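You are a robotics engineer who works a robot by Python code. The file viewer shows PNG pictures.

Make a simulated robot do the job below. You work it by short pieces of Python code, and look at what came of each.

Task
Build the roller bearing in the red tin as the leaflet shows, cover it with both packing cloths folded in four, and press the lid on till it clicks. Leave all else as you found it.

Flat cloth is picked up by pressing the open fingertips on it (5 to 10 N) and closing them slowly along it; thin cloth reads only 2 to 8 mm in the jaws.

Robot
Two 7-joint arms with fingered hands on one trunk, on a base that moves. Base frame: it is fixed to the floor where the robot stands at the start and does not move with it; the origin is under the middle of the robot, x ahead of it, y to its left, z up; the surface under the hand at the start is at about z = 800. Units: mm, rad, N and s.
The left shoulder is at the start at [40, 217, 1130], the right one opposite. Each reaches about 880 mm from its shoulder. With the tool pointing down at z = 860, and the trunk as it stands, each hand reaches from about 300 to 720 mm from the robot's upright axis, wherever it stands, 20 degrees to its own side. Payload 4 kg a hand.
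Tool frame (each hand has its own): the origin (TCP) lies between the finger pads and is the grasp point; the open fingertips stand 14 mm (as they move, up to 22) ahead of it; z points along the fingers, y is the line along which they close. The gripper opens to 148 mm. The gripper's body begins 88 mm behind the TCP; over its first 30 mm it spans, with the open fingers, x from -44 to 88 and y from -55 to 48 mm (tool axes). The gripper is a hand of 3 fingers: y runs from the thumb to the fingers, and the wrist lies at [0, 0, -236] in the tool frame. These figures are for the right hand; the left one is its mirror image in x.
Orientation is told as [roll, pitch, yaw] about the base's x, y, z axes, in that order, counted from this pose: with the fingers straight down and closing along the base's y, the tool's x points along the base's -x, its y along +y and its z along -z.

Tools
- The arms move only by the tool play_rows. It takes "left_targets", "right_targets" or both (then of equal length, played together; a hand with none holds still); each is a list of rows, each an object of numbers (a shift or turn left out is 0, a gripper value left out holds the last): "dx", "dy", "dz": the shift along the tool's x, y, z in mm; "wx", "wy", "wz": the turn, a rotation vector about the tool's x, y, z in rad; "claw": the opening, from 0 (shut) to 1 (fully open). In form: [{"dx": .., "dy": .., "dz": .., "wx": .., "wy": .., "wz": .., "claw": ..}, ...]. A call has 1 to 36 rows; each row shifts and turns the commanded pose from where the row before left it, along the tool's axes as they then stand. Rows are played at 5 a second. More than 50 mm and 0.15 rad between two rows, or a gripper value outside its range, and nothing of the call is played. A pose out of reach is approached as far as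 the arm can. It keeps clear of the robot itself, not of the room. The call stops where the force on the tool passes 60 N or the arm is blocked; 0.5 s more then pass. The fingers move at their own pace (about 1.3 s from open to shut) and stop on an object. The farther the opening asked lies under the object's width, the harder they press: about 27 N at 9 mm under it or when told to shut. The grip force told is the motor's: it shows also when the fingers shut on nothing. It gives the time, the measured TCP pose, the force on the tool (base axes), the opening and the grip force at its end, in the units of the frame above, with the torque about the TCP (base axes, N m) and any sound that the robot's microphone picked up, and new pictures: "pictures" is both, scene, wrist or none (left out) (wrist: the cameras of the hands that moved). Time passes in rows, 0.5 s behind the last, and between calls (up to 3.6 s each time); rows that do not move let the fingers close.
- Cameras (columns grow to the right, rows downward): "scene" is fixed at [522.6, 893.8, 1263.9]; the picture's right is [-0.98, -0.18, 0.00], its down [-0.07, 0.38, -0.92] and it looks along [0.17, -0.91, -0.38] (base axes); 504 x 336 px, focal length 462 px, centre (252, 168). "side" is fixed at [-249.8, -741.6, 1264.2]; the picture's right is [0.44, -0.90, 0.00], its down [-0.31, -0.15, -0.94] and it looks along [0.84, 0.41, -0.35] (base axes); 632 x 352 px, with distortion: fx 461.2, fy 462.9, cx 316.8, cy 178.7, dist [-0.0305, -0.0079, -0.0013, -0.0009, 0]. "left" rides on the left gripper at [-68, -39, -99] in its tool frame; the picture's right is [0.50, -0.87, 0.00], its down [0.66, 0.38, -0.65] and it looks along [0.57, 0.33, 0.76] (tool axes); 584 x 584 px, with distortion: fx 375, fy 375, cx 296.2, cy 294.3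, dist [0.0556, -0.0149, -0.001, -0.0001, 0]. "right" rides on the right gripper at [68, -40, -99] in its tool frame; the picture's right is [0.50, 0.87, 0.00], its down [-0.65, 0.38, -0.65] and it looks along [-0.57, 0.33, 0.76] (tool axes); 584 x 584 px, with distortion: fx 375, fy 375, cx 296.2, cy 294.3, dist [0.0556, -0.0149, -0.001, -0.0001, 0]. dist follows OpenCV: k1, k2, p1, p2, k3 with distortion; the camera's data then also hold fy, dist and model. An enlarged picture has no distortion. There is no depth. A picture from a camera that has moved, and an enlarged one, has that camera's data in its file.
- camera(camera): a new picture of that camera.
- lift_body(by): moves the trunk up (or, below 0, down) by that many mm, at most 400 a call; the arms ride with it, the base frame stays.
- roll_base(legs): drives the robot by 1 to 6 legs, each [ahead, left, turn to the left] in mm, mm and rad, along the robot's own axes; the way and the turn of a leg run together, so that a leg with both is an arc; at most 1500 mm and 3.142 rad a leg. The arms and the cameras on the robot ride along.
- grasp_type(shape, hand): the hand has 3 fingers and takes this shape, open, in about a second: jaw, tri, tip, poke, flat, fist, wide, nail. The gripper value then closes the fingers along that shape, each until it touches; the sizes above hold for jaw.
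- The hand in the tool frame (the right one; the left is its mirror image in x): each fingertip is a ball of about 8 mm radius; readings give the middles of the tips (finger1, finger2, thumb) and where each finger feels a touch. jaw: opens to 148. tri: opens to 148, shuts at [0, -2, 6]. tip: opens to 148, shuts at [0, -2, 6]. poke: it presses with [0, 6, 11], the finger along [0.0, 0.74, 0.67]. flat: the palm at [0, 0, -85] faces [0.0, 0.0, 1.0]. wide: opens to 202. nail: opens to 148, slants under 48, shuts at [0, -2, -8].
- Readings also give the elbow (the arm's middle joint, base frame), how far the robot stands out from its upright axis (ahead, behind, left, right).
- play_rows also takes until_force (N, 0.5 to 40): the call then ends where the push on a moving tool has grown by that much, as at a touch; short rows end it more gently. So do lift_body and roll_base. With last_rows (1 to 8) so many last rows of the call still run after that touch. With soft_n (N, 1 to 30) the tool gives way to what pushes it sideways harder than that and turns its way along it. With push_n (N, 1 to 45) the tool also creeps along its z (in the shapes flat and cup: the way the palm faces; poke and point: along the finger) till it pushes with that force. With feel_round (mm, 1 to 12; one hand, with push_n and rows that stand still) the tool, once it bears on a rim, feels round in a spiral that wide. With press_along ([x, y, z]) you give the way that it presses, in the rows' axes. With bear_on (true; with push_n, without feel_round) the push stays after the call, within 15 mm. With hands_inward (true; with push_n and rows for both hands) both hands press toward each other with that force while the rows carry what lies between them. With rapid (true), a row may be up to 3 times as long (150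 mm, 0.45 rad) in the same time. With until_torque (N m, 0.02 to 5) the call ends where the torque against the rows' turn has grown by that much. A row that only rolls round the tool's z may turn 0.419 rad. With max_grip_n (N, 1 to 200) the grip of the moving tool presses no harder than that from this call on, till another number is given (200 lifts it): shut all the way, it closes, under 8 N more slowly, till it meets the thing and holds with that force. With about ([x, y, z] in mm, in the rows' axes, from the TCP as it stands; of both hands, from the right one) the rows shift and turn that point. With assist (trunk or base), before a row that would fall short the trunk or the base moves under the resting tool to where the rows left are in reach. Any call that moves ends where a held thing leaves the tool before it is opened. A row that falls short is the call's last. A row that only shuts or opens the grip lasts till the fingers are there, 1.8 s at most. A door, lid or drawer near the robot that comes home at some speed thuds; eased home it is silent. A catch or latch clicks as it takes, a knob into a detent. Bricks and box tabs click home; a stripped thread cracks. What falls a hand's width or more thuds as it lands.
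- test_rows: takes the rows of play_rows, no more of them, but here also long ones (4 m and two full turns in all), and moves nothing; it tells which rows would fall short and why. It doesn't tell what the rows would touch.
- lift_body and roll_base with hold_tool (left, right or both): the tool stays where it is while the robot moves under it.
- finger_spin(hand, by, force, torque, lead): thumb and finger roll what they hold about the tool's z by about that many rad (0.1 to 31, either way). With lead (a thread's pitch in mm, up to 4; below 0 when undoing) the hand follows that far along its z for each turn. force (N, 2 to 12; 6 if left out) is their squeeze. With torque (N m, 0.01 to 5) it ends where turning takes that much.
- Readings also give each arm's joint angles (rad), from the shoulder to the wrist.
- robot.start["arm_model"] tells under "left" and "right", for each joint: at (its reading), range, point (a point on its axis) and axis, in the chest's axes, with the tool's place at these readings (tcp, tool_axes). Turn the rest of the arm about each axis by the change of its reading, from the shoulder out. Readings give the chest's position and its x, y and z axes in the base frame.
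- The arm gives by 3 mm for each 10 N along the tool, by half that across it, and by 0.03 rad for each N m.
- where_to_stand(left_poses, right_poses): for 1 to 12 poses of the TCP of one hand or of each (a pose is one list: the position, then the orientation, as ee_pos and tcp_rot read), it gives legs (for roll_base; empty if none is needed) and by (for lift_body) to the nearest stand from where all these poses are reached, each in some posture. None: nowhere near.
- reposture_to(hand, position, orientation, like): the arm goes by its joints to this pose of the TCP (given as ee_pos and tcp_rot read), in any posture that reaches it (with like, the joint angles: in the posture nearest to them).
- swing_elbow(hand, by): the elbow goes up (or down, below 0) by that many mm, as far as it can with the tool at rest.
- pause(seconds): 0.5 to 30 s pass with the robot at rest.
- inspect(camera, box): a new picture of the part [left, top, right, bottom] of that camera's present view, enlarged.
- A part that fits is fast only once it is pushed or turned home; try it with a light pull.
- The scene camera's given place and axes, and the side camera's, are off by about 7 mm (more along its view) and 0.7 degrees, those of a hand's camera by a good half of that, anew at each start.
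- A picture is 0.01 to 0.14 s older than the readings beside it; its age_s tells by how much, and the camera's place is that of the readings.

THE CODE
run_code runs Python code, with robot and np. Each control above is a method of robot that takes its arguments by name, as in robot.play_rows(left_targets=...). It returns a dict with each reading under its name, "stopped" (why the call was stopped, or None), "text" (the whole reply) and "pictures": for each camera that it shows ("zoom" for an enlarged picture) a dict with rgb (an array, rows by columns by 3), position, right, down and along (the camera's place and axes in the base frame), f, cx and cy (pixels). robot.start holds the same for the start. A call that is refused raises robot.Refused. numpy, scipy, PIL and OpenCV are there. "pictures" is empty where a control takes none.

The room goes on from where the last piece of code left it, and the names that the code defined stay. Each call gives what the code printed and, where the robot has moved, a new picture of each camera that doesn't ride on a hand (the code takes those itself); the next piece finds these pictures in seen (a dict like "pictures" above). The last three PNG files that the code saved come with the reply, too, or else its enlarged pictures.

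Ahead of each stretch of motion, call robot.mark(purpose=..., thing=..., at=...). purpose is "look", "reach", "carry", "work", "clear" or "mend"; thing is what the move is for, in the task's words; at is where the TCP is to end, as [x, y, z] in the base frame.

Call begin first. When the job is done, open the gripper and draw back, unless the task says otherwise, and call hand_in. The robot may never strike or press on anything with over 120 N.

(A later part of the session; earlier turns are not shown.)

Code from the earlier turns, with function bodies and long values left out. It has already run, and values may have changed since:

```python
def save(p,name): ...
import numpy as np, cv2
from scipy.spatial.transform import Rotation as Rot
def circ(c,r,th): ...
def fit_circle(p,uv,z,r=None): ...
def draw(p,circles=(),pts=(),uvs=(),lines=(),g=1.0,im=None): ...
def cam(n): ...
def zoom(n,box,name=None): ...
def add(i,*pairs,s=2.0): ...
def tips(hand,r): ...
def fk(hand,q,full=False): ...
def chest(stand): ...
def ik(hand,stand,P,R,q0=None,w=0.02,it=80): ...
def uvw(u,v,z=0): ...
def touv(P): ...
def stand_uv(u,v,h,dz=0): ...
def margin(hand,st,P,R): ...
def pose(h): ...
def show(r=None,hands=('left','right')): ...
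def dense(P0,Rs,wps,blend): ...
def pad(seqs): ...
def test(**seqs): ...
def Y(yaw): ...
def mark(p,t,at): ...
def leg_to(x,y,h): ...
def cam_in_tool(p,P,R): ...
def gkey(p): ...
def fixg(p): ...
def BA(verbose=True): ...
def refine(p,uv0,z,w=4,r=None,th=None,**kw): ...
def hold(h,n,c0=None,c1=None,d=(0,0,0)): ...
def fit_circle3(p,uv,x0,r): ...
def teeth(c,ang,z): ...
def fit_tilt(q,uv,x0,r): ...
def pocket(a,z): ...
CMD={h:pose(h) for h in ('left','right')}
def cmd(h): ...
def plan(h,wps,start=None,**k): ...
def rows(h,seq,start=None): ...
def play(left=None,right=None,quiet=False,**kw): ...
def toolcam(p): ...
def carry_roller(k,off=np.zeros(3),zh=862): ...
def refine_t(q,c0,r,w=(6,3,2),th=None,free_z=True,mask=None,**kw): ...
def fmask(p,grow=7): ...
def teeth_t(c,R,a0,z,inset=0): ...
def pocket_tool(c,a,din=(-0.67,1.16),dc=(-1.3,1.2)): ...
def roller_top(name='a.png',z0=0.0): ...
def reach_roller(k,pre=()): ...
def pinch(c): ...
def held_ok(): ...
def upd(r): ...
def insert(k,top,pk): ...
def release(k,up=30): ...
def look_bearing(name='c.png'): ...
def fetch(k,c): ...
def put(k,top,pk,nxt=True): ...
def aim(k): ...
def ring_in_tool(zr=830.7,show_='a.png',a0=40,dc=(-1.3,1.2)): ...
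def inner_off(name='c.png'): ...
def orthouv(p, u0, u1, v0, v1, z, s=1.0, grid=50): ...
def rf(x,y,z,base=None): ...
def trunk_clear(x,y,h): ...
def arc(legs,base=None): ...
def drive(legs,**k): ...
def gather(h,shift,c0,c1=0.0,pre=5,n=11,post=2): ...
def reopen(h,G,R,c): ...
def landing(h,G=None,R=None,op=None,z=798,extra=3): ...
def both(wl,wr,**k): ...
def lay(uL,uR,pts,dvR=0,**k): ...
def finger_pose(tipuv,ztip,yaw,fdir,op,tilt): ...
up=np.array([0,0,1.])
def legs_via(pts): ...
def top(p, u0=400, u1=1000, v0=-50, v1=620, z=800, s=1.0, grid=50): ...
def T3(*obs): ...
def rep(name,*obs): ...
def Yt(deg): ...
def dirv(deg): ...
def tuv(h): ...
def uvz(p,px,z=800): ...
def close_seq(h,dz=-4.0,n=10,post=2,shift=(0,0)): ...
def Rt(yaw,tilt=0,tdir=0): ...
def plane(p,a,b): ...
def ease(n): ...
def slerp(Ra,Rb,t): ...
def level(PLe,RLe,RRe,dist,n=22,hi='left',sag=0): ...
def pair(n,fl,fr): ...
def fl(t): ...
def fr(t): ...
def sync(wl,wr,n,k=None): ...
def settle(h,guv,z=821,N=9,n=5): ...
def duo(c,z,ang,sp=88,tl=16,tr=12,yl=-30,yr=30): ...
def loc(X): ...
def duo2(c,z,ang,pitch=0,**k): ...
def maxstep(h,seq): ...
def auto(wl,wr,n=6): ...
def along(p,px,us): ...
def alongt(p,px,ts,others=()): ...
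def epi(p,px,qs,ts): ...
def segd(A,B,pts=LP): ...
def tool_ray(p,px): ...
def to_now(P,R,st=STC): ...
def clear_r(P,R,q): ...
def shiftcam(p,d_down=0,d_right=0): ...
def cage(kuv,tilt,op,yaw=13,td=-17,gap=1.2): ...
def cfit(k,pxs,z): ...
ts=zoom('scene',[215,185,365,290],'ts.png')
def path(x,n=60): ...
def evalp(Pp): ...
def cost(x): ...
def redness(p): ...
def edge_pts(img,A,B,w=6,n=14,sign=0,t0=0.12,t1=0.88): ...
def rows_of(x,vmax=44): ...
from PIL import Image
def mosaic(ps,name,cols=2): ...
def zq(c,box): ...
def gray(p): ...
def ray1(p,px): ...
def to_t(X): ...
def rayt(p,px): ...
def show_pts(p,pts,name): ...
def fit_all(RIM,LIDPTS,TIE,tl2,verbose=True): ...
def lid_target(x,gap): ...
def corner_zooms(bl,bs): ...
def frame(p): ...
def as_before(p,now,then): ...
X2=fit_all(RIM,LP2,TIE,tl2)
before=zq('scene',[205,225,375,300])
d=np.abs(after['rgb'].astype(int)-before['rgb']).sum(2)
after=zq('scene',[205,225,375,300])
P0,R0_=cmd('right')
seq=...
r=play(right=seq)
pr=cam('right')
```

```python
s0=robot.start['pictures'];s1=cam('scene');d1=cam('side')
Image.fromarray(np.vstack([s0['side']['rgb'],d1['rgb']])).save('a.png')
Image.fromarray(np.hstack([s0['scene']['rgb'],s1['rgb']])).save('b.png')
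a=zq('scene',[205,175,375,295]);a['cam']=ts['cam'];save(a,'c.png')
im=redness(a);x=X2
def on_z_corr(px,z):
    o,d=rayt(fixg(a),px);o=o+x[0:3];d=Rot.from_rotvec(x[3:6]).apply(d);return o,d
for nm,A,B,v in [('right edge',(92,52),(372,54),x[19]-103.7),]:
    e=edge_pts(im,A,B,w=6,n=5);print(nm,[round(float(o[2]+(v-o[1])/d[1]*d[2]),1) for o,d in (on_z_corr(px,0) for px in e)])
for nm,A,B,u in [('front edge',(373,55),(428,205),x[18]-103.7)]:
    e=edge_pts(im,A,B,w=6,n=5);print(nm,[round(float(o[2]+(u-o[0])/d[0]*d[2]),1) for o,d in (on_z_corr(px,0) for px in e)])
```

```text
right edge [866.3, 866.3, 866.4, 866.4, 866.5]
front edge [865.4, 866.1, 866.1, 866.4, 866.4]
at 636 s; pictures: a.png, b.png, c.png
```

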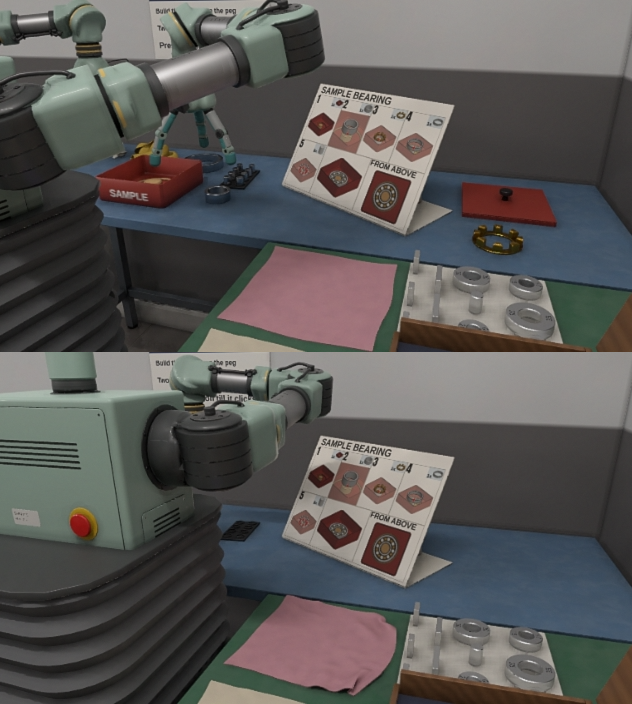

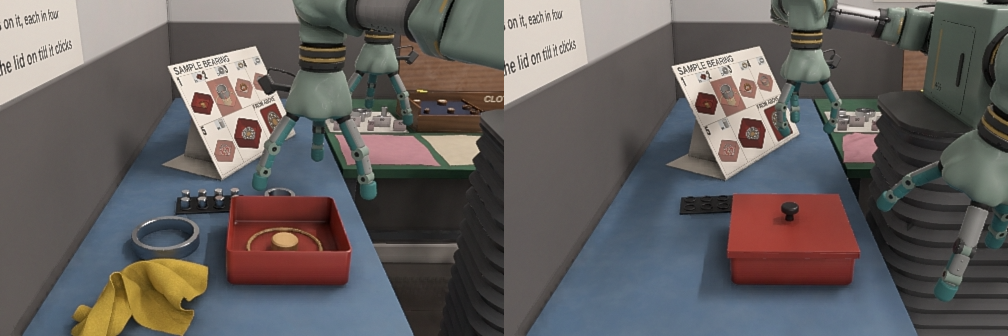

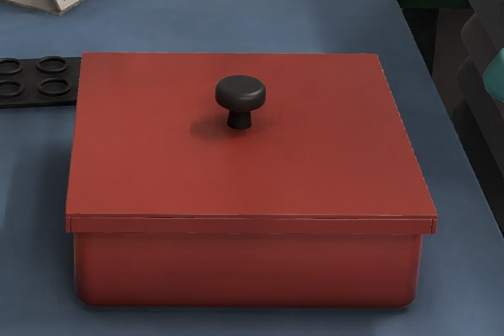

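Request:
hand_in()

```text
Handed in.
```

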